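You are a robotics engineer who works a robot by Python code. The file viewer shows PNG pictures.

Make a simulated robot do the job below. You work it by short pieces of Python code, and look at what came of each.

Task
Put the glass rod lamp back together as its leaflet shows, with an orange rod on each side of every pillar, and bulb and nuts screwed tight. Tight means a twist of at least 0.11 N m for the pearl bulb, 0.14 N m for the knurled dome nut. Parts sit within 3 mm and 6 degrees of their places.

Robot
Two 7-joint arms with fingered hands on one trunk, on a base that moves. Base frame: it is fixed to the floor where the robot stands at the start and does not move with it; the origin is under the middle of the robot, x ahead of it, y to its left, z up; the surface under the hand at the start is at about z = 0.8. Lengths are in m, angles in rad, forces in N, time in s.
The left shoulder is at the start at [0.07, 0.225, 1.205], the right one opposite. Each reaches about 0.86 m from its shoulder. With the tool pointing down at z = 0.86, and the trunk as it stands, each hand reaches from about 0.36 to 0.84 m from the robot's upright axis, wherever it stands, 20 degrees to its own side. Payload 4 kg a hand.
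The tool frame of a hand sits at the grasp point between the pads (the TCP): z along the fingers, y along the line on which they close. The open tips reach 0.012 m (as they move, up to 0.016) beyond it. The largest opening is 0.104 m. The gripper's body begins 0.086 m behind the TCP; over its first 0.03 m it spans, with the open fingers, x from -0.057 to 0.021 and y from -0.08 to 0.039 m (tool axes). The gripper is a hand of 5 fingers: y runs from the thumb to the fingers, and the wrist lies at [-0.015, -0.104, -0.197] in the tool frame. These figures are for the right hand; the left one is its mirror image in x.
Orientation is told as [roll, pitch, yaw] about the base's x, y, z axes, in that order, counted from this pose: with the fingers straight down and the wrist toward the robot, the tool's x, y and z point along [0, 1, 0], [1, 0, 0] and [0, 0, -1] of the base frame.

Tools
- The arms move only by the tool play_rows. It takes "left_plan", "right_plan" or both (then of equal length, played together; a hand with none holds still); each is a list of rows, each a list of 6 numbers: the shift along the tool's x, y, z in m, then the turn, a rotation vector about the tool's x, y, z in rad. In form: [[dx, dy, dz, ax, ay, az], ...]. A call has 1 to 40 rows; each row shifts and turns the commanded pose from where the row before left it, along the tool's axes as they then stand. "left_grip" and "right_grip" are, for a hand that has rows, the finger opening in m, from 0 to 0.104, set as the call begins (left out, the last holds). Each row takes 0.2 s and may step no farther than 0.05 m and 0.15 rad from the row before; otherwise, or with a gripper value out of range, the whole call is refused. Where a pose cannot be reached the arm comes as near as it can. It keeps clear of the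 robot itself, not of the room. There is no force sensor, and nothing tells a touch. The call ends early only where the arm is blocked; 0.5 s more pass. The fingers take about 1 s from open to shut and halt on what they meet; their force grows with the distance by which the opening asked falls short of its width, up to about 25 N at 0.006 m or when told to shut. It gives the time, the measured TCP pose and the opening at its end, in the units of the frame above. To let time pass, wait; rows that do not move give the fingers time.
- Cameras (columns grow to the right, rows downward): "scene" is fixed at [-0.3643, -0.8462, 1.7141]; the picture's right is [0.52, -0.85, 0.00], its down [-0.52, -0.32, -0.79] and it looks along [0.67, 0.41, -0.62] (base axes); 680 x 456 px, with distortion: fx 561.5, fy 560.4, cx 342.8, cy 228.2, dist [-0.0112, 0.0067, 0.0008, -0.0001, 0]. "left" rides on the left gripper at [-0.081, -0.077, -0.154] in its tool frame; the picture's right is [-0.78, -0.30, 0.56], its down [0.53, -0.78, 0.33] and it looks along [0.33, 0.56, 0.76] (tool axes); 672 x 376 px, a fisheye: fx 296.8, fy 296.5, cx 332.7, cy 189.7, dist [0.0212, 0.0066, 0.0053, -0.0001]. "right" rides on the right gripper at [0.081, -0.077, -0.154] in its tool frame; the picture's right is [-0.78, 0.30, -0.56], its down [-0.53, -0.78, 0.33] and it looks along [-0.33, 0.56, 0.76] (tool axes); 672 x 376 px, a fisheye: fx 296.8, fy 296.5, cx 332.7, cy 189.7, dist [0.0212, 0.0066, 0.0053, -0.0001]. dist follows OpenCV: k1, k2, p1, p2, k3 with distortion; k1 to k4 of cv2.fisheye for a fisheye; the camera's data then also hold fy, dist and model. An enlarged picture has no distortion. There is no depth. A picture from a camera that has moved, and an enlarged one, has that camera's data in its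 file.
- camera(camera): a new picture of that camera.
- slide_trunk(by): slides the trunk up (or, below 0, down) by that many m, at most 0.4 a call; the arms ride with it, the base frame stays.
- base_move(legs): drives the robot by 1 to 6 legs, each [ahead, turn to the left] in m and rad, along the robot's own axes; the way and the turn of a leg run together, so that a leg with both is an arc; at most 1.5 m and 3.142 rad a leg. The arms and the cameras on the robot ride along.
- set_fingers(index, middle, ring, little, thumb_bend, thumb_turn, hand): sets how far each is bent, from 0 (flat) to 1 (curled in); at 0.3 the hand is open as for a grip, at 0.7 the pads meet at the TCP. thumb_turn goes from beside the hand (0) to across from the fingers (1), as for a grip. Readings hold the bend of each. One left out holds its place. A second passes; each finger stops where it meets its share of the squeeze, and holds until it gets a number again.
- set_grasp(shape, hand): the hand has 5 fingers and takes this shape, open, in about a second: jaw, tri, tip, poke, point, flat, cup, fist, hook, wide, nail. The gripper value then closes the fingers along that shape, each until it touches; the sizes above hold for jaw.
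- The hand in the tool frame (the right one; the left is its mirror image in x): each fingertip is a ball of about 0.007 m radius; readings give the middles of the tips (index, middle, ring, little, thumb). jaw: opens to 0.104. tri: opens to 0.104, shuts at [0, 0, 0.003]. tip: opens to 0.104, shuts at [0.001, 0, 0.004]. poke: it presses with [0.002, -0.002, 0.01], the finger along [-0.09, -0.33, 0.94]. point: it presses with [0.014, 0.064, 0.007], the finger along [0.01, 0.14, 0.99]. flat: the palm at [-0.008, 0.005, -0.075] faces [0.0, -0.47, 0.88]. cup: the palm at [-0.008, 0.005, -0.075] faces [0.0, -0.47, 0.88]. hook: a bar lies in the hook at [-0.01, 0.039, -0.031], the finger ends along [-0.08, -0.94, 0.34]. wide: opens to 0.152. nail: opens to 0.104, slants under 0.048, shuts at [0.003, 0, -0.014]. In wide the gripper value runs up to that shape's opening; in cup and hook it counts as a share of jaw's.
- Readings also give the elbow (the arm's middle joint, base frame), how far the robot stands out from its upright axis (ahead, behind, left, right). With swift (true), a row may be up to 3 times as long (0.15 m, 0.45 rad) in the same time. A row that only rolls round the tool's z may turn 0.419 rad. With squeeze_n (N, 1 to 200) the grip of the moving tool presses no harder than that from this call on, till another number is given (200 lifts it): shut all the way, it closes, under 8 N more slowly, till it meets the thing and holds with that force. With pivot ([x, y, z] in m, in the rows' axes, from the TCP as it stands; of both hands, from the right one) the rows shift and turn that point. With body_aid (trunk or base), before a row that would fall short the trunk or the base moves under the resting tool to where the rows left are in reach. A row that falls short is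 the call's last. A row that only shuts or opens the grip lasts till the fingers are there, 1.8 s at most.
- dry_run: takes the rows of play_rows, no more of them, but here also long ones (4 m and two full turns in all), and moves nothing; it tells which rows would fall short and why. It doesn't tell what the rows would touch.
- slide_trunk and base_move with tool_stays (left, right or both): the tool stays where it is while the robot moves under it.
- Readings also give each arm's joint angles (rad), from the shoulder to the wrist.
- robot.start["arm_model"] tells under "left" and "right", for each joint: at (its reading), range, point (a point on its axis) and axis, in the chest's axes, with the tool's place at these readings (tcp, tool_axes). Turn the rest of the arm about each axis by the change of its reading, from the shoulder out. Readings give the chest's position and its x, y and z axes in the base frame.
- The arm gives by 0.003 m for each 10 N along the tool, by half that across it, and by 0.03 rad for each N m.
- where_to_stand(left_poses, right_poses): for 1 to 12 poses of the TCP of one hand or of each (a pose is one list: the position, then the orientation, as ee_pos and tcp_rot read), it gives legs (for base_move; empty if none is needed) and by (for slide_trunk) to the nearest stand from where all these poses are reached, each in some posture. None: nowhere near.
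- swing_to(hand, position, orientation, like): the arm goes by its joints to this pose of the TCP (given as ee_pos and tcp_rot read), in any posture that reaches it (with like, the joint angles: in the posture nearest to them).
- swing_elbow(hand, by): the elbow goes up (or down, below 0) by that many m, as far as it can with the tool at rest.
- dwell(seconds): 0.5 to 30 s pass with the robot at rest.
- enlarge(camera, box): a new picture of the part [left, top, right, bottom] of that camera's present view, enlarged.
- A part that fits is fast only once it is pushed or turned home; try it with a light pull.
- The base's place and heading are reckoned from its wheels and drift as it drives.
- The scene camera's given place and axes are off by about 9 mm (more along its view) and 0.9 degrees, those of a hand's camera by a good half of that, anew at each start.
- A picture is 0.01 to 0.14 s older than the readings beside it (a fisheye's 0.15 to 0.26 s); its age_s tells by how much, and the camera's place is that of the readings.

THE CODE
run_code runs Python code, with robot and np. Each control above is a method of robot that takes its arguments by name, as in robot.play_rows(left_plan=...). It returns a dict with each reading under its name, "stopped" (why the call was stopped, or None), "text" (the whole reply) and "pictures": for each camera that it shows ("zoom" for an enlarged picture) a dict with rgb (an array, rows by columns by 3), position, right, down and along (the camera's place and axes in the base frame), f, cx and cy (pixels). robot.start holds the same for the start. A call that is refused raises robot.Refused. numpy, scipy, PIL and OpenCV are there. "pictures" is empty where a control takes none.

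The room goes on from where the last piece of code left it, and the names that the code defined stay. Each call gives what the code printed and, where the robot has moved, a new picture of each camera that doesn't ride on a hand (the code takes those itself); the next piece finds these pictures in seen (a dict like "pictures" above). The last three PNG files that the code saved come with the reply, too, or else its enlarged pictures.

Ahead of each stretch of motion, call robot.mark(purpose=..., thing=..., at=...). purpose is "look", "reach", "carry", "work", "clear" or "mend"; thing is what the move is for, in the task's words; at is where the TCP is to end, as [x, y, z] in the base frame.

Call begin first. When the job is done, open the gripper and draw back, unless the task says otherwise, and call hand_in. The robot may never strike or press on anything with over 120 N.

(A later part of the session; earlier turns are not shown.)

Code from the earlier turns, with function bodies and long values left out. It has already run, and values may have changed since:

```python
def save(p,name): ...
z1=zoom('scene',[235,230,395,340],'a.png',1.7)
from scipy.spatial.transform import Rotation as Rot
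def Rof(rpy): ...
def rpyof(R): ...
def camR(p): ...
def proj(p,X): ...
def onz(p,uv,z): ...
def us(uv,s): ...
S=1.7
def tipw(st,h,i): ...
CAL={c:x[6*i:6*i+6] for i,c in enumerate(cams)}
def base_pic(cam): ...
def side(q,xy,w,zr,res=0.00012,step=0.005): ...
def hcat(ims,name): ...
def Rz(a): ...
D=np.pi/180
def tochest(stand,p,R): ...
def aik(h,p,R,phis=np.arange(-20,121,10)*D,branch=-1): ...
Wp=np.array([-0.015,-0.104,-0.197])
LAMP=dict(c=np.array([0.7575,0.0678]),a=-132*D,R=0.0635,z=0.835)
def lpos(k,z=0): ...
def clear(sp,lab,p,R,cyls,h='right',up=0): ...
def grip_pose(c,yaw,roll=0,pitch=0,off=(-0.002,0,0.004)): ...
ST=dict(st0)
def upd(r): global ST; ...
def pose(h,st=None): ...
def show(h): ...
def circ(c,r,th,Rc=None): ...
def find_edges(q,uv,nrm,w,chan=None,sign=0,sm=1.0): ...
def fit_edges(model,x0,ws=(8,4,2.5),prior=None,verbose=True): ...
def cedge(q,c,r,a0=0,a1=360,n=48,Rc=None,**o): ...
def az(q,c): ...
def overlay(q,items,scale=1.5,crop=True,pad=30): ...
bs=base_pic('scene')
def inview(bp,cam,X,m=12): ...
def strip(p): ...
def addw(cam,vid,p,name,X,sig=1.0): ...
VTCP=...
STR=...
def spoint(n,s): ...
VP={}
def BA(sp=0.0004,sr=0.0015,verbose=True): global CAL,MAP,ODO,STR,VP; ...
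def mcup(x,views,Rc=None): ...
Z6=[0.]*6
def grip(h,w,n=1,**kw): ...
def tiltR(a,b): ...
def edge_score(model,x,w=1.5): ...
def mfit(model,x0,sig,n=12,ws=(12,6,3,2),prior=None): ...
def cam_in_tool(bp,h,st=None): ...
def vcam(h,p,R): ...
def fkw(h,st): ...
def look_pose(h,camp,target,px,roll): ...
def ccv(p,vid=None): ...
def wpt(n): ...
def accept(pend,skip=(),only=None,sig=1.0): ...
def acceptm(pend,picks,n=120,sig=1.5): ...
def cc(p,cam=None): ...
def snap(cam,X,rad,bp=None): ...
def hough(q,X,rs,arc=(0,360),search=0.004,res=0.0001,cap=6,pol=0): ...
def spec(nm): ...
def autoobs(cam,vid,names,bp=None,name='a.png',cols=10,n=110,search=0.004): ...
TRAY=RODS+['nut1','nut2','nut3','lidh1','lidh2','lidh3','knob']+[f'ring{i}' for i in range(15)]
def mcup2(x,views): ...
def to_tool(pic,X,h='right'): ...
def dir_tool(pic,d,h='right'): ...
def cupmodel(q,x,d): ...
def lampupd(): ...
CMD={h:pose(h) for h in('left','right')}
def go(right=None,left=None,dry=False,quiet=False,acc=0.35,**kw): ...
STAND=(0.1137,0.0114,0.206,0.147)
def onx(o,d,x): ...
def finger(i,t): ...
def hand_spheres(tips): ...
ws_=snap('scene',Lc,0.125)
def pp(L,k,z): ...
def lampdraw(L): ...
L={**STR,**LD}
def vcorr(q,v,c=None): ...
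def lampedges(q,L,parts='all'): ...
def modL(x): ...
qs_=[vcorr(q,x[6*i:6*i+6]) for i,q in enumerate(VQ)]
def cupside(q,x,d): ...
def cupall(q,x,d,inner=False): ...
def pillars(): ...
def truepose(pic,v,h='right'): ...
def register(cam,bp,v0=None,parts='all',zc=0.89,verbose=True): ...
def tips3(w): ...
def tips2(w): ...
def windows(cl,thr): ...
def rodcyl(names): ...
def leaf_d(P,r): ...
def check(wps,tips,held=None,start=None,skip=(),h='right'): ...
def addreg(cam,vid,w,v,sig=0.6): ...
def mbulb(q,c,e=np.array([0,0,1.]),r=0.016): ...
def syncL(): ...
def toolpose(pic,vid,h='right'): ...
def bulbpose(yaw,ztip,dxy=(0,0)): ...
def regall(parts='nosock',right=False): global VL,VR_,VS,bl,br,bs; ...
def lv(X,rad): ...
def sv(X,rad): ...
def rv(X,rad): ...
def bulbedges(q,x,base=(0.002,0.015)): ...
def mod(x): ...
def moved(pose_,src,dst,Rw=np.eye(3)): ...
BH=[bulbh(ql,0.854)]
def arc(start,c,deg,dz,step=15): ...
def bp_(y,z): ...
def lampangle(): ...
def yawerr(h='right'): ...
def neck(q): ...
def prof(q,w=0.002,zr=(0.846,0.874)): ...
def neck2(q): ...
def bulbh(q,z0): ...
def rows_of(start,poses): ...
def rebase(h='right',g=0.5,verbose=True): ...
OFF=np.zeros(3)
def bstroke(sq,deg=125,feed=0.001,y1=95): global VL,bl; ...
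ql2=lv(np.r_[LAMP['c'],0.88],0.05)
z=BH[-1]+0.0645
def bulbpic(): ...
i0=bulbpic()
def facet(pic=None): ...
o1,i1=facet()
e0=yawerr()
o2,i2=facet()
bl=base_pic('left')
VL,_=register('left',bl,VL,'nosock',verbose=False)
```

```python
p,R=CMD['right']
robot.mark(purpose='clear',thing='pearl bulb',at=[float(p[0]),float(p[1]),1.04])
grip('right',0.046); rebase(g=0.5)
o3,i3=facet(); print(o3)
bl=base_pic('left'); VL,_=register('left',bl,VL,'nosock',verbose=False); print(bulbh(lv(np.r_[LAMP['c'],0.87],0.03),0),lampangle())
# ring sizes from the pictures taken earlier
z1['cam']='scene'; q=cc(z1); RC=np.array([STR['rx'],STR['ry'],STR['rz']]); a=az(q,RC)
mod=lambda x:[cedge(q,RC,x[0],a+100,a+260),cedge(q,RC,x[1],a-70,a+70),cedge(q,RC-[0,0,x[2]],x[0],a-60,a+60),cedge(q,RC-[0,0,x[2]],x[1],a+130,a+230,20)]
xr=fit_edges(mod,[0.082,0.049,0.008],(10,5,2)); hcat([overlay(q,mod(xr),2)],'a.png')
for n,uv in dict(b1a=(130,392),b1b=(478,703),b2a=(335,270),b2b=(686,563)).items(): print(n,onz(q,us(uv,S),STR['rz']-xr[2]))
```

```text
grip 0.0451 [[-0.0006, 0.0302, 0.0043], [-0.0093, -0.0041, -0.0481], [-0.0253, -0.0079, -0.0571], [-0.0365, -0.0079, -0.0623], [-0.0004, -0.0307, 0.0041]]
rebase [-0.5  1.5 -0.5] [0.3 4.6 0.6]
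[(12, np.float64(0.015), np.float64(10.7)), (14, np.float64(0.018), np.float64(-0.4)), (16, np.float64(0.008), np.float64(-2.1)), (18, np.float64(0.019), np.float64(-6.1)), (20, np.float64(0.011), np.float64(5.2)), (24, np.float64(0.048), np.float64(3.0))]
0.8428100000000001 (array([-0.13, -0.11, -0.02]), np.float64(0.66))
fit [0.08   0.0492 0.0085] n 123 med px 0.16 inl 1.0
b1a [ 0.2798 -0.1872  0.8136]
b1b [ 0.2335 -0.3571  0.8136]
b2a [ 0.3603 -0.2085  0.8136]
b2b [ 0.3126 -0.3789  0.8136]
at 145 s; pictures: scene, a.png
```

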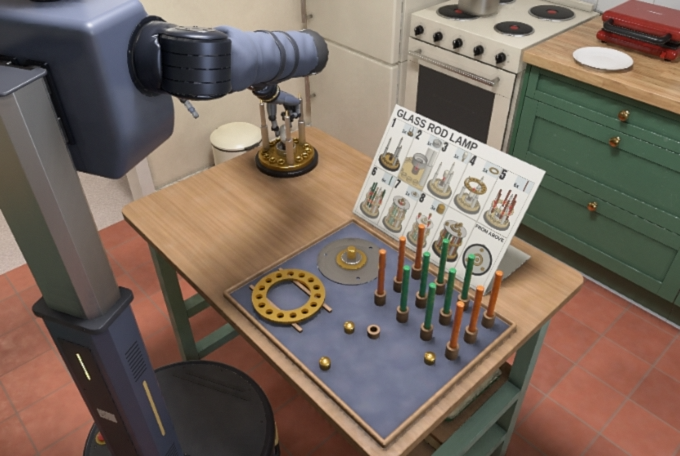

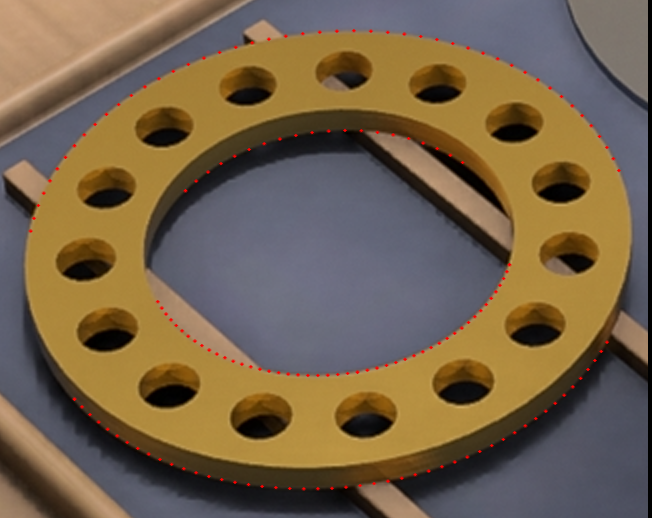

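```python
RO,RI,RT=0.080,0.0492,0.0085; RM=(RO+RI)/2
BULBC=[(np.r_[LAMP['c'],0],0.016,0.86,0.913),(np.r_[LAMP['c'],0],0.010,0.86,0.919),(np.r_[LAMP['c'],0],0.004,0.86,0.9235)]
sp,lab=hand_spheres(tips3(0.043))
for ang,flip in((35,0),(47,0),(59,0),(155,1),(167,1),(179,1)):
    c=np.r_[LAMP['c']+RM*np.array([np.cos(ang*D),np.sin(ang*D)]),L['zsh']+RT/2]; p,R=grip_pose(c,(ang-180*flip)*D,0,0,off=(0,0,0.0035))
    o=aik('right',*tochest(STAND,p,R)); print(ang,flip,clear(sp,lab,p,R,pillars(),up=1),clear(sp,lab,p,R,BULBC),round(max(k[0] for k in o),2),round(np.linalg.norm(p+R@Wp-[0.228,-0.194,1.352]),3))
for ang,flip in((68.9,0),(248.9+12,1),(248.9-12,1)):
    c=RC+RM*np.array([np.cos(ang*D),np.sin(ang*D),0])-[0,0,RT/2]; p,R=grip_pose(c,(ang-180*flip)*D,0,0,off=(0,0,0.0035))
    o=aik('right',*tochest(STAND,p,R)); print(ang,p,[(round(k[1]/D),round(k[0],2)) for k in o if k[0]>0.15],round(np.linalg.norm(p+R@Wp-[0.228,-0.194,1.352]),3))
```

```text
35 0 (np.float64(0.0051014507599558764), 'f3') (np.float64(0.011653777812575612), 'th') 0.57 0.61
47 0 (np.float64(0.014337187357337362), 'palm') (np.float64(0.011653777812575598), 'th') 0.55 0.615
59 0 (np.float64(0.02195972250384752), 'palm') (np.float64(0.011653777812575584), 'th') 0.53 0.621
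155 1 (np.float64(0.012405293030291472), 'f3') (np.float64(0.00547295349656207), 'f1') 0.52 0.55
167 1 (np.float64(0.00037477197824657867), 'f3') (np.float64(0.005472953496562044), 'f1') 0.63 0.525
179 1 (np.float64(-0.010384215798297519), 'f3') (np.float64(0.005472953496562077), 'f1') 0.74 0.505
68.9 [ 0.3212 -0.2186  0.8214] [(0, np.float64(0.23)), (10, np.float64(0.35)), (20, np.float64(0.31)), (30, np.float64(0.26)), (40, np.float64(0.21)), (50, np.float64(0.18)), (60, np.float64(0.16)), (70, np.float64(0.16)), (80, np.float64(0.17)), (90, np.float64(0.23)), (100, np.float64(0.36)), (110, np.float64(0.45)), (110, np.float64(0.3)), (120, np.float64(0.45))] 0.364
260.9 [ 0.2877 -0.3427  0.8214] [(10, np.float64(0.24)), (20, np.float64(0.37)), (30, np.float64(0.34)), (40, np.float64(0.25)), (50, np.float64(0.18))] 0.423
236.9 [ 0.2626 -0.333   0.8214] [(0, np.float64(0.17)), (10, np.float64(0.23)), (20, np.float64(0.31)), (30, np.float64(0.25)), (40, np.float64(0.15))] 0.408
at 145 s; pictures: none, as the robot has not moved
```

```python
p,R=CMD['right']
go(right=[(p+[0,0,0.025],R,0.07,0),(np.r_[p[:2],1.035],R,0.14)]); rebase(g=0.4)
b106=base_pic('right'); VTCP[('right',106)]=pose('right')[0]; VR_,w=register('right',b106,None,'nosock',zc=0.87); w106=(w,VR_)
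RA=68.9*D; c=RC+RM*np.array([np.cos(RA),np.sin(RA),0])-[0,0,RT/2+0.0005]; pr_,Rr_=grip_pose(c,RA,0,0,off=(0,0,0.0035))
robot.mark(purpose='reach',thing='ring',at=[float(a) for a in pr_])
wr=[(np.array([0.62,-0.03,1.02]),Rof([0,0,25*D]),0.23,0.07),(np.array([0.42,-0.17,0.90]),Rof([0,0,58*D]),0.23,0.08),(pr_+[0,0,0.04],Rr_,0.15)]
check(wr,tips3(0.07)); r=go(right=wr+[(pr_,Rr_,0.1)],dry=True)
if 'every row is in reach' in r['text']:
    upd(robot.set_grasp(shape='tri',hand='right'))
    go(right=wr,right_grip=0.052); print(ST['right_fingertips'],ST['right_elbow'])
    b107=base_pic('right'); VTCP[('right',107)]=pose('right')[0]; save(b107,'b.png')
    pr=autoobs('right',107,TRAY,b107,'c.png')
```

```text
right: 7 rows, at [0.7634 0.0749 1.0354] [-4.5  0.9  2. ] err mm [0.4 1.  0.4] fk [-0.2  0.5  1.6] mrad [0.8 3.6 0.1] w 0.0451 q [ 1.53  0.3  -1.87  1.38  0.91 -1.19  1.47] t 146.9 trunk 1.3525
rebase [0.1 0.7 1. ] [ 0.7  2.4 -0.1]
fit [-0.0009 -0.0002 -0.0002 -0.001   0.0009  0.0002] n 189 med px 0.16 inl 0.94
16 rows; wrist 0.292 0.507 clear mm 17.3 f1 row 3 leaflet 0.202 other hand 0.203
18 rows; every row is in reach
right: 16 rows, at [ 0.3212 -0.2202  0.862 ] [-0.1  0.  68.7] err mm [ 0.  -1.6  1.1] fk [ 1.2 -0.9 -0.4] mrad [-0.7 -1.9 -3.5] w 0.0515 q [ 0.64  1.48 -2.11  2.2  -1.   -0.32  1.55] t 152.2 trunk 1.3495
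[[0.0077, 0.033, 0.0041], [-0.0087, 0.0335, 0.0036], [-0.0247, -0.0073, -0.0549], [-0.0365, -0.0079, -0.0623], [0.0007, -0.0341, 0.0025]] [0.3196, -0.509, 1.306]
at 152 s; pictures: scene, b.png, c.png
```

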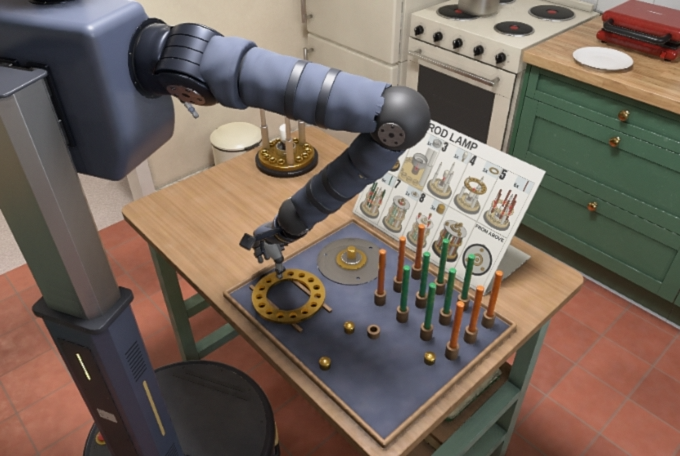

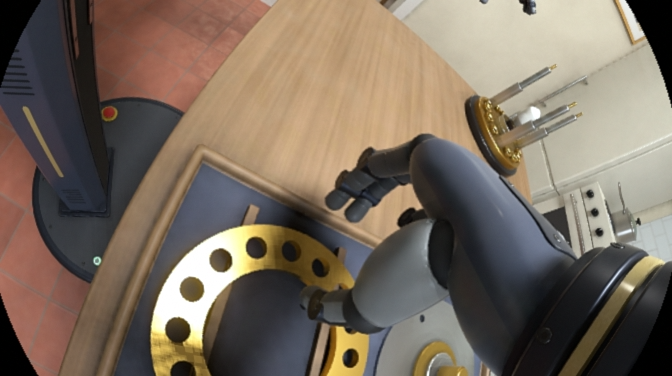

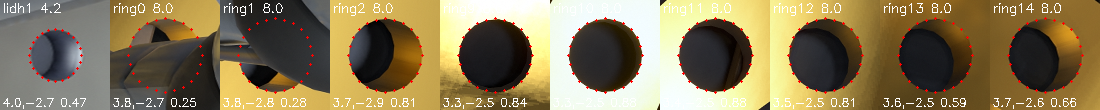

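```python
print(ST['robot x, y, heading'],ST['chest position'],ST['chest axes'])
print('cam in tool',cam_in_tool(b107,'right')[0])
w=snap('right',np.r_[LAMP['c'],0.89],0.125,b107); q=cc(w)
v=mfit(lambda v:lampedges(vcorr(q,np.r_[v,0,0,0]),L,'nosock'),np.zeros(3),np.array([.003]*3),10,ws=(8,4,2),prior=lambda v:v/0.005)
ps=autoobs('scene',0,[f'ring{i}' for i in(2,4,6,8,10)]+['lidh1','lidh3','nut1','nut2'],name='a.png')
hs=snap('scene',pose('right')[0],0.07); q=cc(hs); th=np.linspace(0,6.28,24); its=[]
for i in(0,1,4):
    T=tipw(ST,'right',i); d=T-q['position']; d/=np.linalg.norm(d); e1=np.cross(d,[0,0,1]); e1/=np.linalg.norm(e1); its.append(circ(T,0.007,th,np.array([e1,np.cross(d,e1),d]).T))
hcat([overlay(q,its,2.5,pad=150)],'b.png')
```

```text
[0.1146, 0.0093, 0.204] [0.1162, 0.0116, 1.3495] [[0.9786, 0.2058, -0.0001], [-0.2058, 0.9786, 0.0], [0.0001, 0.0, 1.0]]
cam in tool [ 0.079  -0.077  -0.1527]
scores [0.69 0.62 0.54 0.21 0.21] [-0.0045  0.0024 -0.0007]
at 152 s; pictures: a.png, b.png
```

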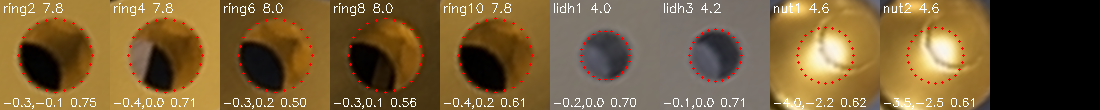

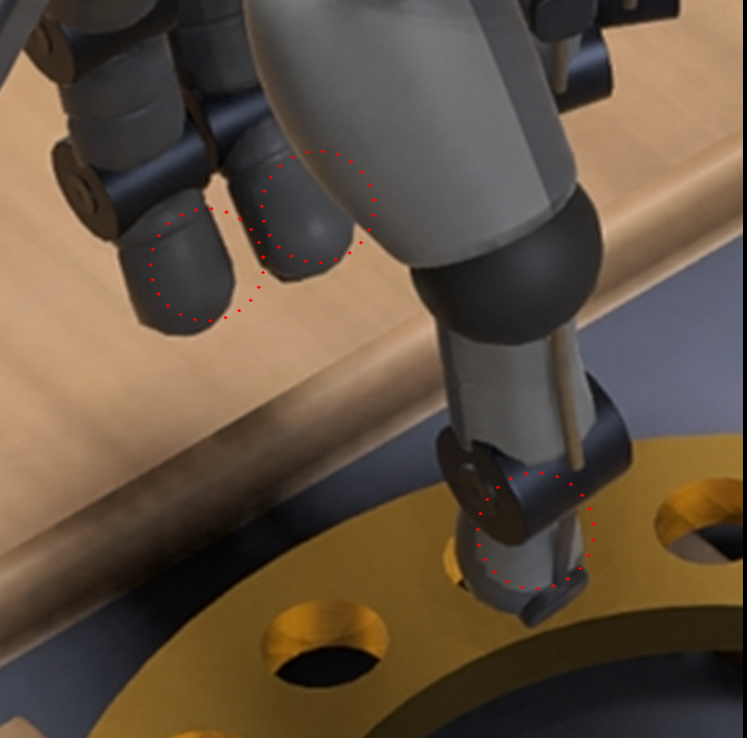

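```python
accept(pr,skip=('ring0','ring1')); addreg('right',107,w,np.r_[v,0,0,0],1.5); addreg('right',106,*w106,1.0)
BA(sp=0.0012,verbose=False); print({k:np.round(CAL[k]*1000,1) for k in CAL},np.round(VP[('right',107)]*1000,1),STR['lx']-L['lx'],STR['ly']-L['ly'],STR['ztop']-L['ztop'])
syncL(); RC=np.array([STR['rx'],STR['ry'],STR['rz']])
pt,Rt=toolpose(b107,107); print('true-cmd',(pt-CMD['right'][0])*1000,Rot.from_matrix(Rt@CMD['right'][1].T).as_rotvec()*1000)
bl=base_pic('left'); VL,wl2=register('left',bl,VL,'nosock'); print(vcorr(cc(wl2),VL)['position'],qs_[0]['position'])
```

```text
{'scene': array([ -3.5,   3. ,   0.9, -20. , -11.2,  -4.1]), 'left': array([-0.6,  2.6,  6.9, 13.4, -5.6,  5.2]), 'right': array([-0.2, -2. ,  2.5,  6.1, -5.7,  0.5])} [-2.2  1.5 -0.4 -0.1  0.7  0.6] 0.0012478103366733162 0.00010724150628255158 -0.0003955367519525854
true-cmd [-0.4902 -1.0305 -0.8368] [-1.2178  0.5578 -4.6073]
fit [-0.0012 -0.0002 -0.0015 -0.0002  0.0013 -0.0032] n 199 med px 0.14 inl 0.98
[0.5307 0.3119 1.0742] [0.5291 0.3113 1.0751]
at 152 s; pictures: 488_zoom.png
```

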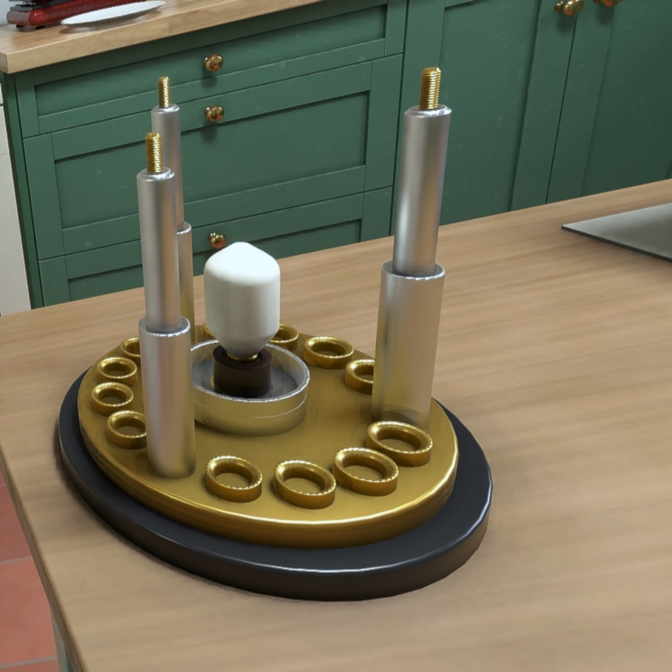

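```python
def rebase_cam(pic,vid,g=0.8,h='right'):
    pt,Rt=toolpose(pic,vid,h); c,C=CMD[h]; a=Rot.from_matrix(Rt@C.T).as_rotvec(); CMD[h]=(c+g*(pt-c),Rot.from_rotvec(0.5*a).as_matrix()@C); print('true-cmd',np.round((pt-c)*1000,1),np.round(a*1000,1))
rebase_cam(b107,107,1.0)
RA=STR['ra']+36*D; c=RC+RM*np.array([np.cos(RA),np.sin(RA),0])-[0,0,RT/2+0.0003]; pr_,Rr_=grip_pose(c,RA,0,0,off=(0,0,0.0035))
go(right=[(pr_,Rr_,0.06)])
hs=snap('scene',pr_,0.07); ho=snap('right',pr_,0.05); hcat([hs['rgb'],ho['rgb']],'a.png')
grip('right',0.0,squeeze_n=25)
hs2=snap('scene',pr_,0.07); ho2=snap('right',pr_,0.05); hcat([hs2['rgb'],ho2['rgb']],'b.png')
```

```text
true-cmd [-0.5 -1.  -0.8] [-1.2  0.6 -4.6]
right: 4 rows, at [ 0.3227 -0.2182  0.8226] [ 0.   0.  68.7] err mm [0.2 0.5 1.6] fk [0.8 0.2 1.2] mrad [ 0.   0.  -3.1] w 0.0509 q [ 0.58  1.36 -2.08  2.08 -1.11 -0.36  1.7 ] t 153.3 trunk 1.3496
grip 0.0257 [[0.0091, 0.0164, 0.004], [-0.0087, 0.0188, 0.0029], [-0.0251, -0.0066, -0.0574], [-0.0366, -0.0072, -0.0628], [-0.0001, -0.021, 0.0029]]
at 155 s; pictures: scene, a.png, b.png
```

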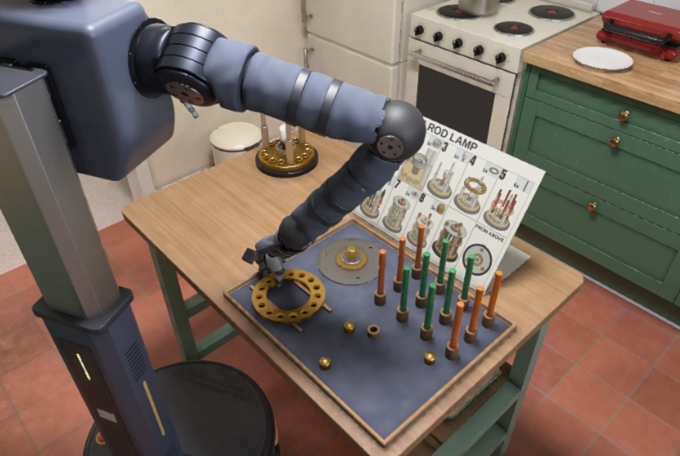

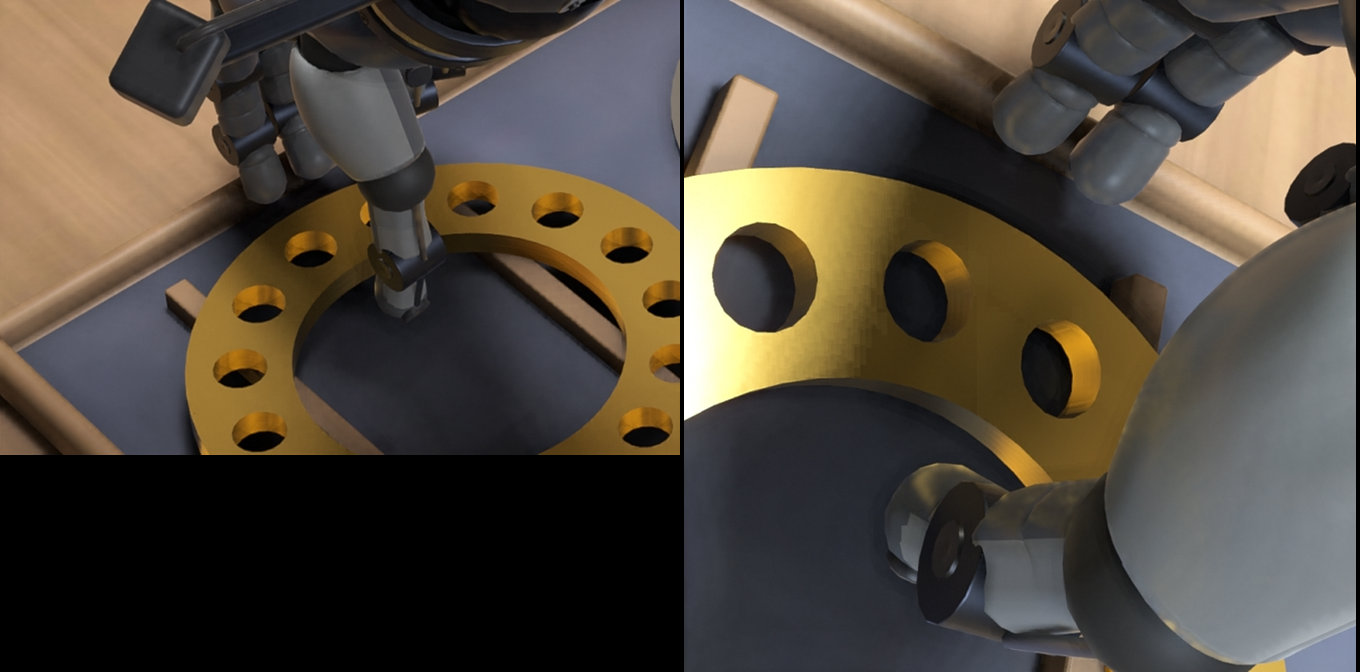

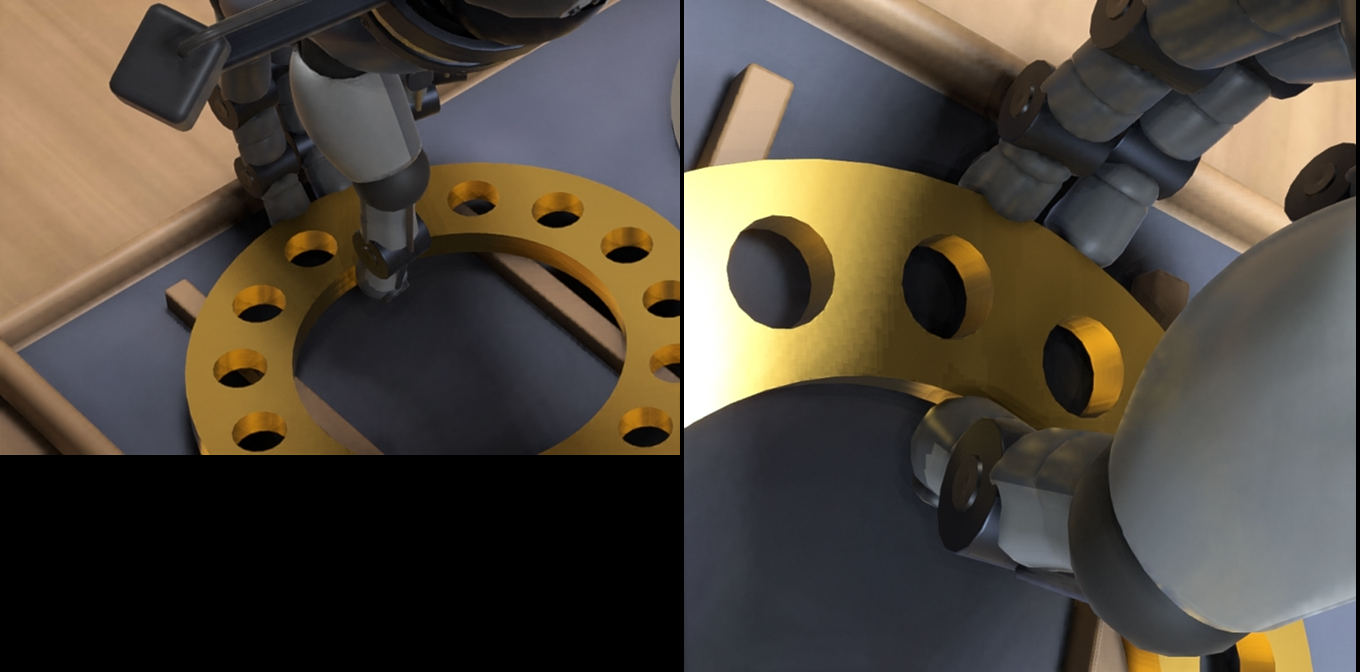

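```python
p,R=CMD['right']
robot.mark(purpose='carry',thing='ring',at=[float(LAMP['c'][0]+0.044),float(LAMP['c'][1]+0.047),0.918])
go(right=[(p+[0,0,0.03],R,0.04)]); print(ST['right_fingertips'])
def ringR(x): return tiltR(x[3],x[4])@Rz(x[5])
def ringedges(q,x,holes=range(15),rim=True):
    c=np.array(x[:3]); Rc=ringR(x); e=Rc[:,2]; d=Rc.T@(q['position']-c); a=np.arctan2(d[1],d[0])/D; o=[]
    if rim: o+=[cedge(q,c,RO,a+100,a+260,40,Rc=Rc),cedge(q,c,RI,a-70,a+70,30,Rc=Rc),cedge(q,c-e*RT,RO,a-65,a+65,40,Rc=Rc),cedge(q,c-e*RT,RI,a+125,a+235,24,Rc=Rc)]
    for k in holes:
        h=c+Rc@np.array([np.cos(k*24*D),np.sin(k*24*D),0])*L['R']; d=Rc.T@(q['position']-h); b=np.arctan2(d[1],d[0])/D; o+=[cedge(q,h,0.008,b-150,b+150,14,Rc=Rc)]
    return o
qs=cc(snap('scene',RC+[0,0,0.025],0.1)); qr=cc(snap('right',CMD['right'][0]+R@[0.01,-0.035,0],0.09))
x0=np.r_[RC+[0,0,0.027],0,0,STR['ra']]
best=[]
for t in np.arange(0,12,1.0):
    Rw=Rot.from_rotvec(R[:,0]*-1*t*D).as_matrix(); g=CMD['right'][0]; c=g+Rw@(RC+[0,0,0.029]-g); e=Rw[:,2]
    if c[2]>RC[2]+0.0291: Rw=Rw.T; c=g+Rw@(RC+[0,0,0.029]-g); e=Rw[:,2]
    x=fit_edges(lambda x:ringedges(qs,x),np.r_[c,-e[1],e[0],STR['ra']],(8,4,2),verbose=False); best.append((edge_score(lambda x:ringedges(qs,x),x),x))
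sc_,xr=max(best,key=lambda b:b[0]); print(sc_,xr[:3]-RC,xr[3:]/D)
hcat([overlay(qs,ringedges(qs,xr),1.5),overlay(qr,ringedges(qr,xr),1.0,crop=False)],'a.png')
```

```text
right: 4 rows, at [ 0.3236 -0.2186  0.8518] [-0.1 -0.2 69. ] err mm [1.1 0.1 0.8] fk [1.1 1.  0.2] mrad [ 3.  -3.3  2.9] w 0.022 q [ 0.61  1.44 -2.08  2.17 -1.02 -0.32  1.58] t 156.1 trunk 1.3495
[[0.0083, 0.0173, 0.0039], [-0.009, 0.0177, 0.0023], [-0.0253, -0.0052, -0.0659], [-0.0374, -0.0059, -0.0708], [-0.0001, -0.021, 0.0029]]
0.6580176852798171 [-0.0016  0.001   0.0268] [ 1.692  -1.9398 30.8001]
at 156 s; pictures: scene, a.png
```

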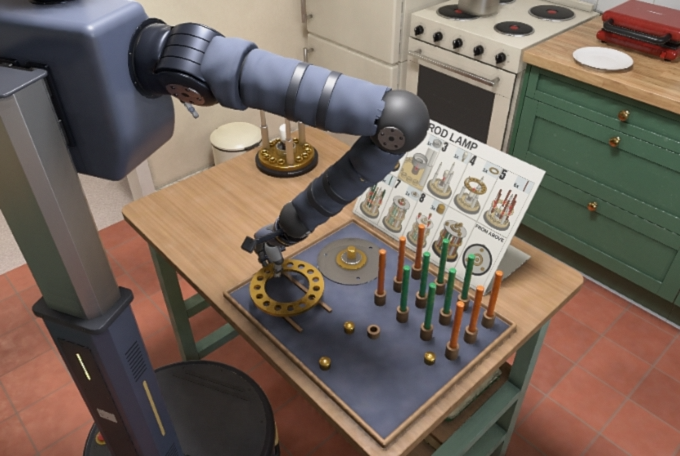

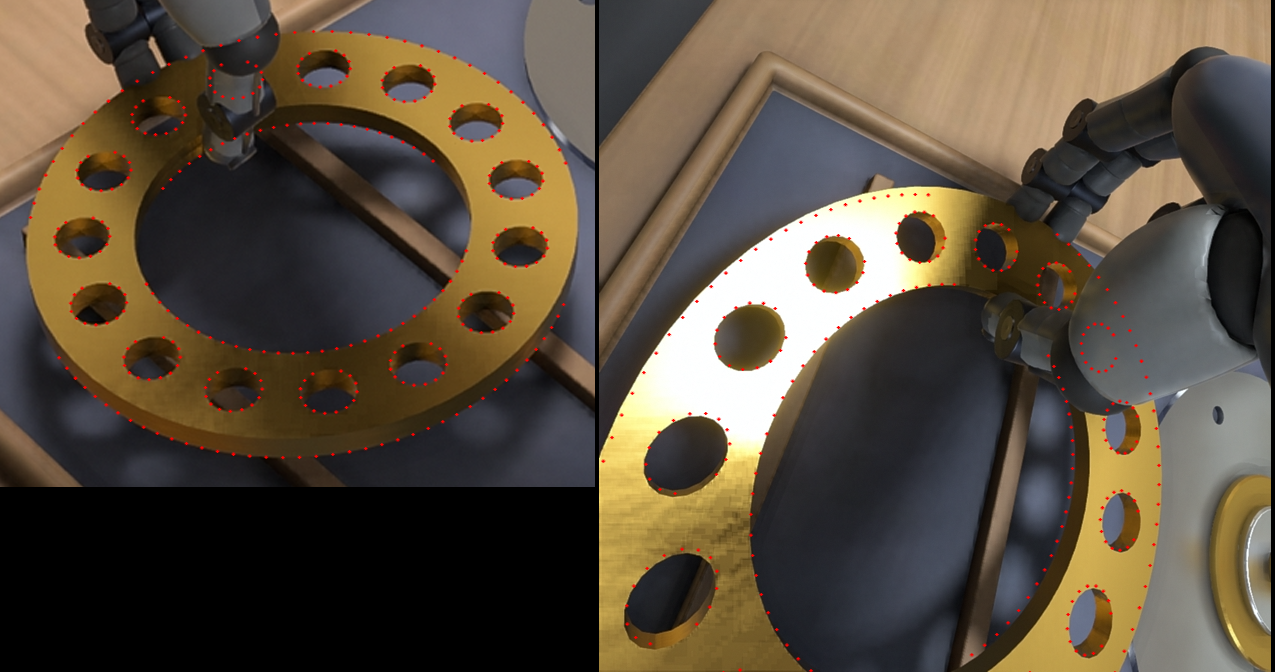

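```python
rebase(g=0.4)
def ringmove(pose_,x,c,ang):
    Rw=Rz(ang)@ringR(x).T; return moved(pose_,x[:3],c,Rw)
ang=L['la']+6*24*D
pg,Rg=ringmove(CMD['right'],xr,np.r_[LAMP['c'],L['zst']+0.010+RT],ang); print(pg,rpyof(Rg)/D)
p,R=CMD['right']; held=np.array([np.r_[R.T@(xr[:3]+ringR(xr)@np.array([np.cos(t)*r,np.sin(t)*r,-RT/2])-p),0.0045] for t in np.linspace(0,6.28,60) for r in(0.054,0.0642,0.0755)])
wr=[(np.array([0.42,-0.17,0.92]),Rz(-8*D)@R,0.2,0.08),(np.array([0.63,-0.03,1.045]),Rg,0.2,0.08),(pg+[0,0,0.02],Rg,0.18,0.015),(pg,Rg,0.05)]
check(wr,ST['right_fingertips'],held); r=go(right=wr,dry=True)
if 'every row is in reach' in r['text']:
    go(right=wr,acc=0.25); print(ST['right_fingertips'])
    regall(); c0=np.r_[LAMP['c'],1.01]; ql=lv(c0,0.1); qs=sv(c0,0.1)
    x0=np.r_[LAMP['c'],L['zst']+0.010+RT,0,0,ang]
    mod=lambda x:ringedges(ql,x,holes=[])+ringedges(qs,x)
    xr=mfit(mod,x0,np.r_[[.002]*3,.02,.02,.02],20,ws=(10,5,2)); print((xr[:2]-LAMP['c'])*1000,xr[2],xr[3:5]/D,(xr[5]-ang)/D)
    hcat([overlay(ql,mod(xr),1.5,pad=90)],'a.png'); hcat([overlay(qs,mod(xr),2,pad=90)],'b.png')
```

```text
rebase [1.1 0.5 0.5] [ 3.  -3.2  3.9]
[0.8087 0.1201 1.0167] [ 1.1607  2.1849 49.2514]
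21 rows; wrist 0.286 0.592 clear mm 9.7 held row 20 leaflet 0.163 other hand 0.15
21 rows; every row is in reach
right: 22 rows, at [0.8107 0.1219 1.0171] [ 1.   2.1 49.3] err mm [2.  1.8 0.4] fk [ 1.   2.9 -1.4] mrad [ 0.1 -3.1  1.5] w 0.0216 q [ 1.44  0.23 -1.82  0.92  1.63 -0.66  0.04] t 161.1 trunk 1.3516
[[0.0089, 0.017, 0.0043], [-0.0092, 0.0197, 0.0029], [-0.025, -0.0044, -0.0656], [-0.0374, -0.0059, -0.0708], [-0.0001, -0.021, 0.0029]]
fit [-0.0013  0.0002 -0.0014 -0.0009  0.0006 -0.002 ] n 205 med px 0.15 inl 0.99
fit [-0.0013 -0.0013  0.0012  0.001   0.0004  0.0002] n 199 med px 0.1 inl 0.99
scores [0.6  0.59 0.59 0.59 0.59] [0.7664 0.0735 1.0151 0.0166 0.0018 0.2141]
[1.675  0.8116] 1.015078641797059 [0.9503 0.1041] 1.2044675998543743
at 161 s; pictures: scene, a.png, b.png
```

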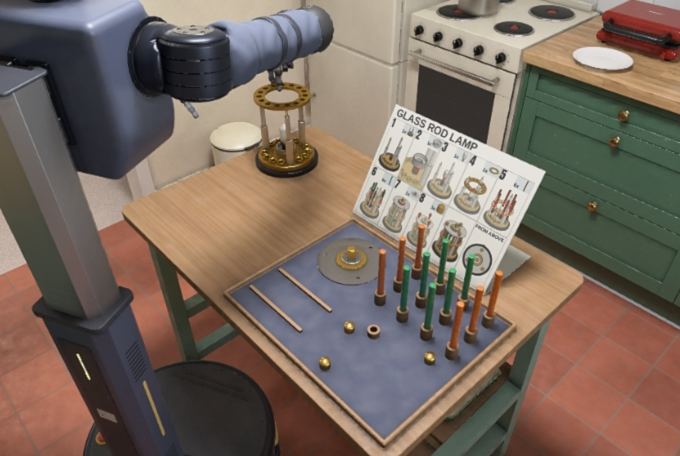

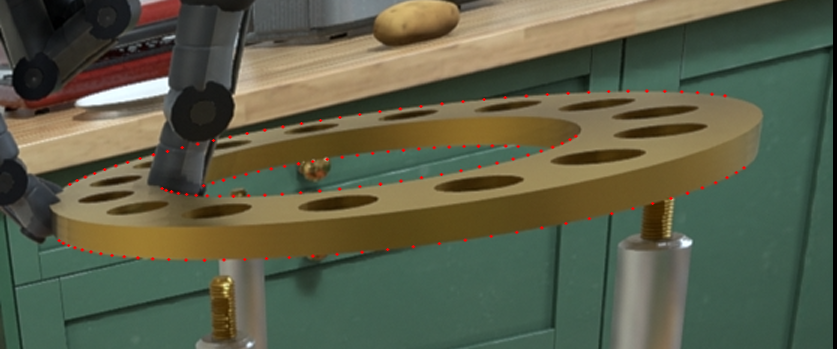

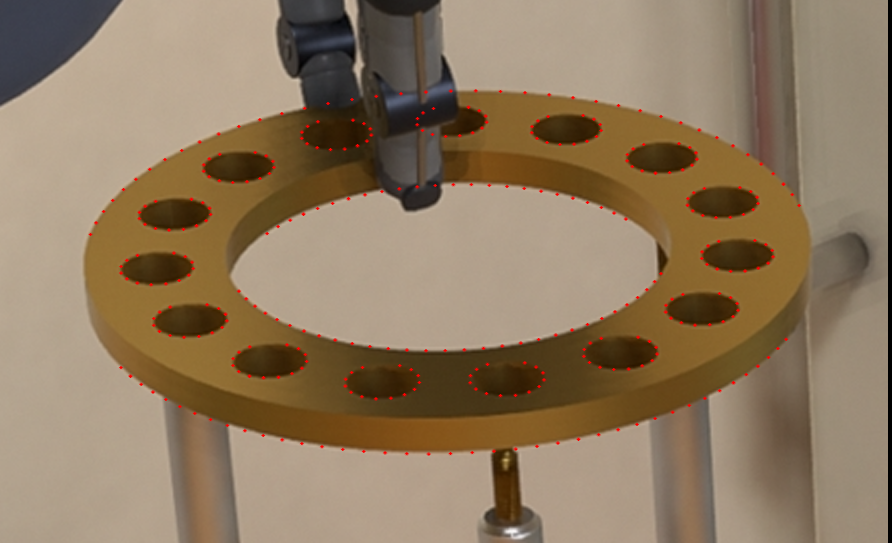

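```python
w1=ringmove(CMD['right'],xr,np.r_[LAMP['c'],L['zst']+0.001+RT],ang); w2=ringmove(CMD['right'],xr,np.r_[LAMP['c'],L['ztop']+0.003+RT],ang)
go(right=[(*w1,0.02,0.002),(*w2,0.03)])
def ringfit(z,pics=True):
    global ql,qs
    regall('ring' if z<0.97 else 'nosock'); c0=np.r_[LAMP['c'],z]; ql=lv(c0,0.1); qs=sv(c0,0.1)
    mod=lambda x:ringedges(ql,x,holes=range(15) if z<0.97 else [])+ringedges(qs,x)
    x=mfit(mod,np.r_[LAMP['c'],z,0,0,ang],np.r_[[.001]*3,.01,.01,.01],8,ws=(10,5,2)); print('ring off mm',(x[:2]-LAMP['c'])*1000,'bottom',x[2]-RT,'tilt',x[3:5]/D,'turn',(x[5]-ang)/D)
    if pics: hcat([overlay(ql,mod(x),1.2,pad=60),overlay(qs,mod(x),1.5,pad=60)],'a.png')
    return x
xr=ringfit(L['ztop']+0.003+RT)
```

```text
right: 5 rows, at [0.8078 0.1198 0.9936] [ 0.3  2.8 47.9] err mm [-0.2  1.4 -0.1] fk [ 0.6  1.1 -0.8] mrad [-1.  -1.9 -1.9] w 0.0222 q [ 1.41  0.22 -1.83  0.89  1.59 -0.65  0.09] t 163.1 trunk 1.3516
fit [-0.0016  0.0002 -0.001   0.0018  0.0027 -0.002 ] n 180 med px 0.13 inl 0.96
fit [-0.0009 -0.0009  0.0008  0.0018 -0.0008  0.0007] n 179 med px 0.11 inl 0.97
scores [0.58 0.58 0.58 0.57 0.57] [0.7618 0.0738 0.9928 0.0139 0.0021 0.1561]
ring off mm [-2.962   1.1098] bottom 0.9842749539636254 tilt [0.7989 0.1176] turn -2.1184084493487476
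at 163 s; pictures: scene, a.png
```

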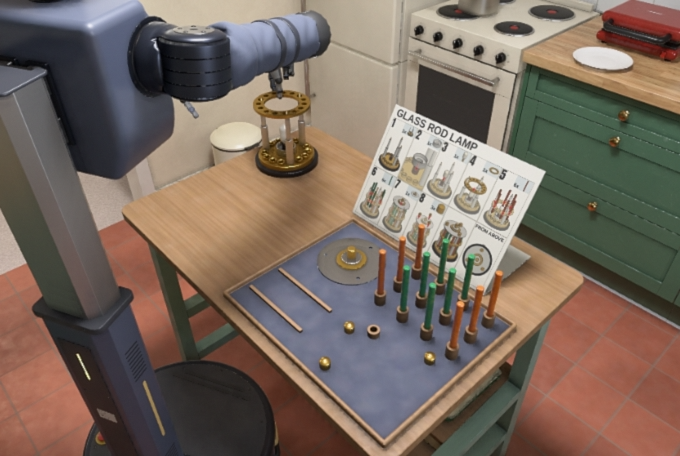

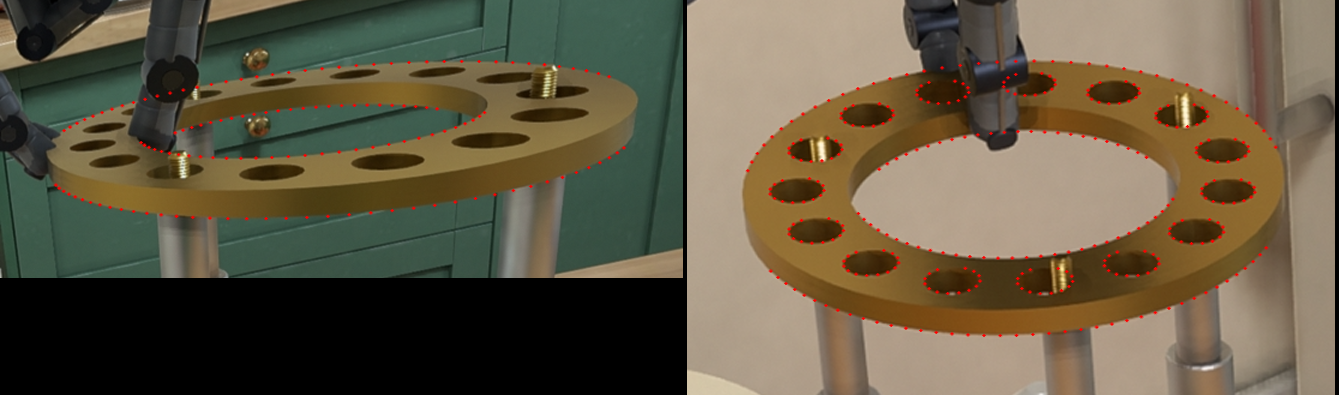

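```python
print(ST['right_fingertips'])
w1=ringmove(CMD['right'],xr,np.r_[LAMP['c'],L['ztop']+0.002+RT],ang)
go(right=[(*w1,0.01)],acc=0.05); print(ST['right_fingertips'])
xr=ringfit(L['ztop']+0.002+RT)
def holeerr(x): return [np.round((x[:3]+ringR(x)@np.array([np.cos(j*24*D),np.sin(j*24*D),0])*L['R']-lpos(k,L['ztop']+RT))*1000,1) for k,j in((0,-6),(5,-1),(10,4))]
print(holeerr(xr))
```

```text
[[0.0091, 0.0165, 0.003], [-0.009, 0.0176, 0.0032], [-0.025, -0.0044, -0.0656], [-0.0374, -0.0059, -0.0708], [0.0007, -0.0209, 0.0022]]
right: 2 rows, at [0.8098 0.1195 0.9927] [-0.1  3.4 49.8] err mm [0.5 0.5 0.5] fk [ 0.4  1.4 -0.4] mrad [ 0.8  1.7 -4.5] w 0.0222 q [ 1.4   0.2  -1.81  0.85  1.62 -0.67  0.  ] t 163.9 trunk 1.3516
[[0.0091, 0.0165, 0.003], [-0.009, 0.0176, 0.0032], [-0.025, -0.0044, -0.0656], [-0.0374, -0.0059, -0.0708], [0.0007, -0.0209, 0.0022]]
fit [-0.0015  0.0001 -0.0009  0.0025  0.0032 -0.0021] n 180 med px 0.14 inl 0.97
fit [-0.0008 -0.0008  0.0007  0.0066 -0.006   0.0005] n 171 med px 0.11 inl 0.96
scores [0.6  0.6  0.59 0.59 0.59] [0.7628 0.0724 0.9931 0.0066 0.0006 0.1767]
ring off mm [-1.947  -0.2843] bottom 0.9845894498195243 tilt [0.3777 0.0347] turn -0.9393658878540297
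[array([-2.7,  0.4,  3. ]), array([-2.2, -1.3,  3.1]), array([-0.9,  0. ,  3.7])]
at 164 s; pictures: scene, a.png
```

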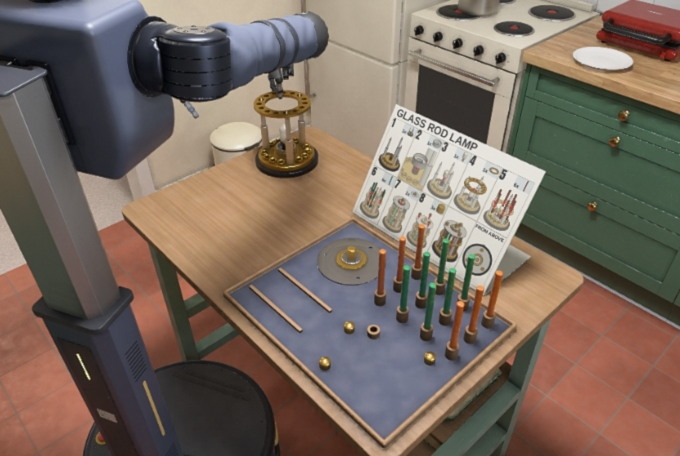

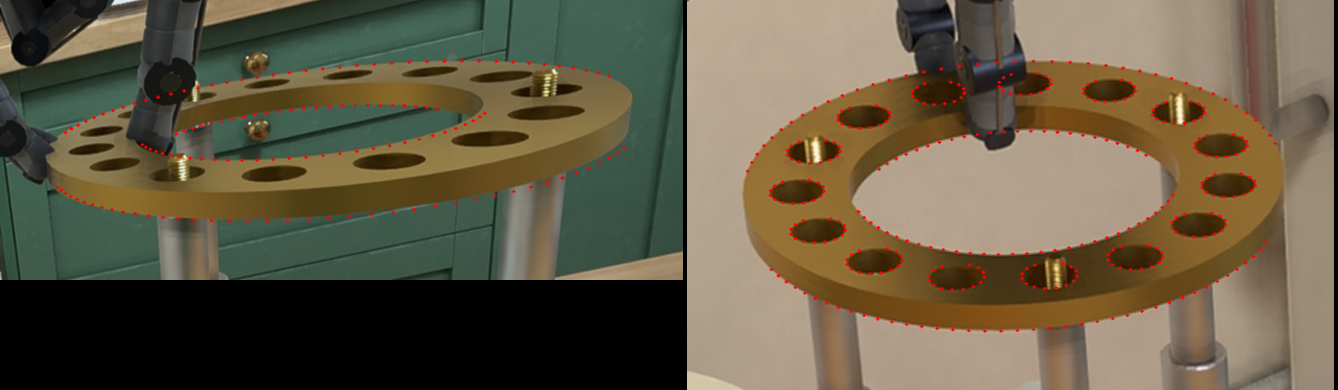

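```python
def setpose(p,P): 
    q=dict(p); q['position']=P[0]; q['right'],q['down'],q['along']=P[1].T; return q
def getpose(q): return np.array(q['position']),camR(q)
def reg_abs(pic,P,parts,sp,sr,verbose=False):
    q=setpose(pic,P); v=fit_edges(lambda v:lampedges(vcorr(q,v),L,parts),np.zeros(6),(6,3,2),prior=lambda v:v/np.array([sp]*3+[sr]*3),verbose=verbose); return getpose(vcorr(q,v)),v
def cleanreg():
    global PS,PL0
    PS,_=reg_abs(ws_,getpose(cc(ws_)),'all',0.002,0.002,True); PL0,_=reg_abs(wl2,getpose(cc(wl2)),'nosock',0.003,0.005,True)
cleanreg(); PL=PL0
def regall(parts='nosock',verbose=True):
    global bl,bs,PL
    bl=base_pic('left'); bs=base_pic('scene'); PL,v=reg_abs(snap('left',np.r_[LAMP['c'],0.89],0.125,bl),PL0,parts,0.0004,0.0005)
    if verbose: print('left cam moved',np.round(v*1000,1))
def lv(X,rad): return setpose(snap('left',X,rad,bl),PL)
def sv(X,rad): return setpose(snap('scene',X,max(rad,0.07),bs),PS)
def lampangle(parts='nosock'):
    q=setpose(snap('scene',np.r_[LAMP['c'],0.89],0.125),PS)
    mod=lambda x:lampedges(q,{**L,'lx':L['lx']+x[0],'ly':L['ly']+x[1],'la':L['la']+x[2]},parts)
    x=fit_edges(mod,np.zeros(3),(8,4,2),verbose=False); return np.round([x[0]*1000,x[1]*1000,x[2]/D],2),round(edge_score(mod,x),2)
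print(lampangle())
xr=ringfit(L['ztop']+0.002+RT); print(holeerr(xr))
```

```text
fit [-0.0006 -0.0007  0.0005  0.0012 -0.0001  0.0003] n 255 med px 0.07 inl 0.98
fit [-0.0012 -0.0002 -0.0016 -0.      0.0013 -0.0032] n 201 med px 0.13 inl 0.98
(array([-0.06, -0.08, -0.02]), np.float64(0.51))
left cam moved [ 0.1  0.4 -0.  -0.   0.   0. ]
scores [0.65 0.65 0.64 0.64 0.63] [0.7637 0.0731 0.9927 0.0017 0.006  0.1764]
ring off mm [-1.0112  0.482 ] bottom 0.9842450531680947 tilt [0.0955 0.3464] turn -0.9537347462551589
[array([-1.8,  1.2,  3.1]), array([-1.3, -0.6,  2.5]), array([0. , 0.8, 3.1])]
at 164 s; pictures: a.png
```

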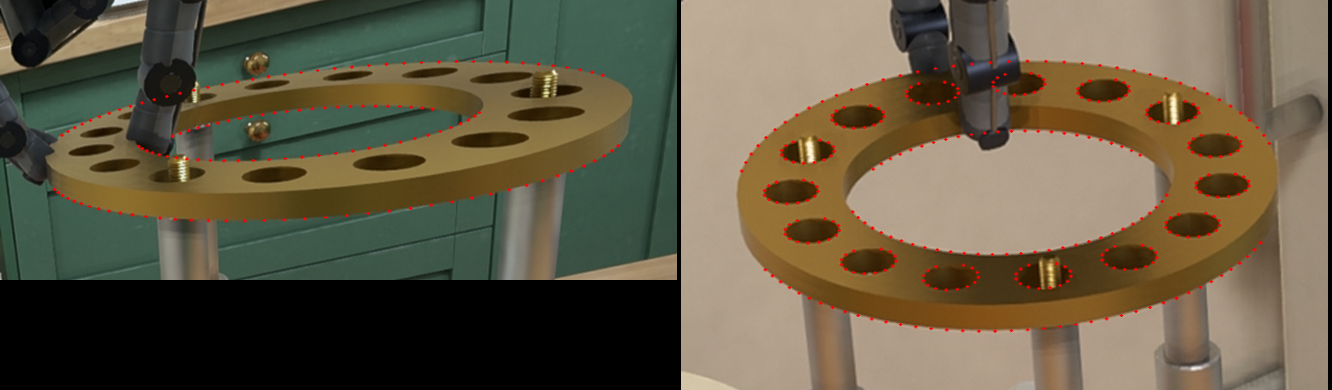

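```python
w1=ringmove(CMD['right'],xr,np.r_[LAMP['c'],L['ztop']+0.0015+RT],ang+0.2*D); w2=ringmove(CMD['right'],xr,np.r_[LAMP['c'],L['ztop']-0.010+RT],ang+0.2*D)
go(right=[(*w1,0.008,0.001),(*w2,0.015)],acc=0.1); print(ST['right_fingertips'])
xr=ringfit(L['ztop']-0.010+RT); print(holeerr(xr))
```

```text
right: 6 rows, at [0.8116 0.1214 0.9803] [-0.4  3.1 51.3] err mm [2.3 2.  0.8] fk [ 1.9  1.4 -0.6] mrad [2.4 0.  1.7] w 0.0222 q [ 1.36  0.18 -1.79  0.81  1.63 -0.66 -0.07] t 165.3 trunk 1.3516
[[0.0091, 0.0165, 0.003], [-0.009, 0.0176, 0.0032], [-0.025, -0.0044, -0.0656], [-0.0374, -0.0059, -0.0708], [0.0007, -0.0209, 0.0022]]
left cam moved [-0.1  0.6  0.4 -0.   0.5  1.6]
scores [0.52 0.51 0.51 0.5  0.5 ] [0.7656 0.0719 0.9801 0.0036 0.0033 0.1953]
ring off mm [ 0.8623 -0.7133] bottom 0.9715940724893749 tilt [0.2065 0.1882] turn 0.126392563062307
[array([ 1. , -0.8, -9.8]), array([  0.9,  -0.6, -10. ]), array([ 0.7, -0.8, -9.5])]
at 165 s; pictures: scene, a.png
```

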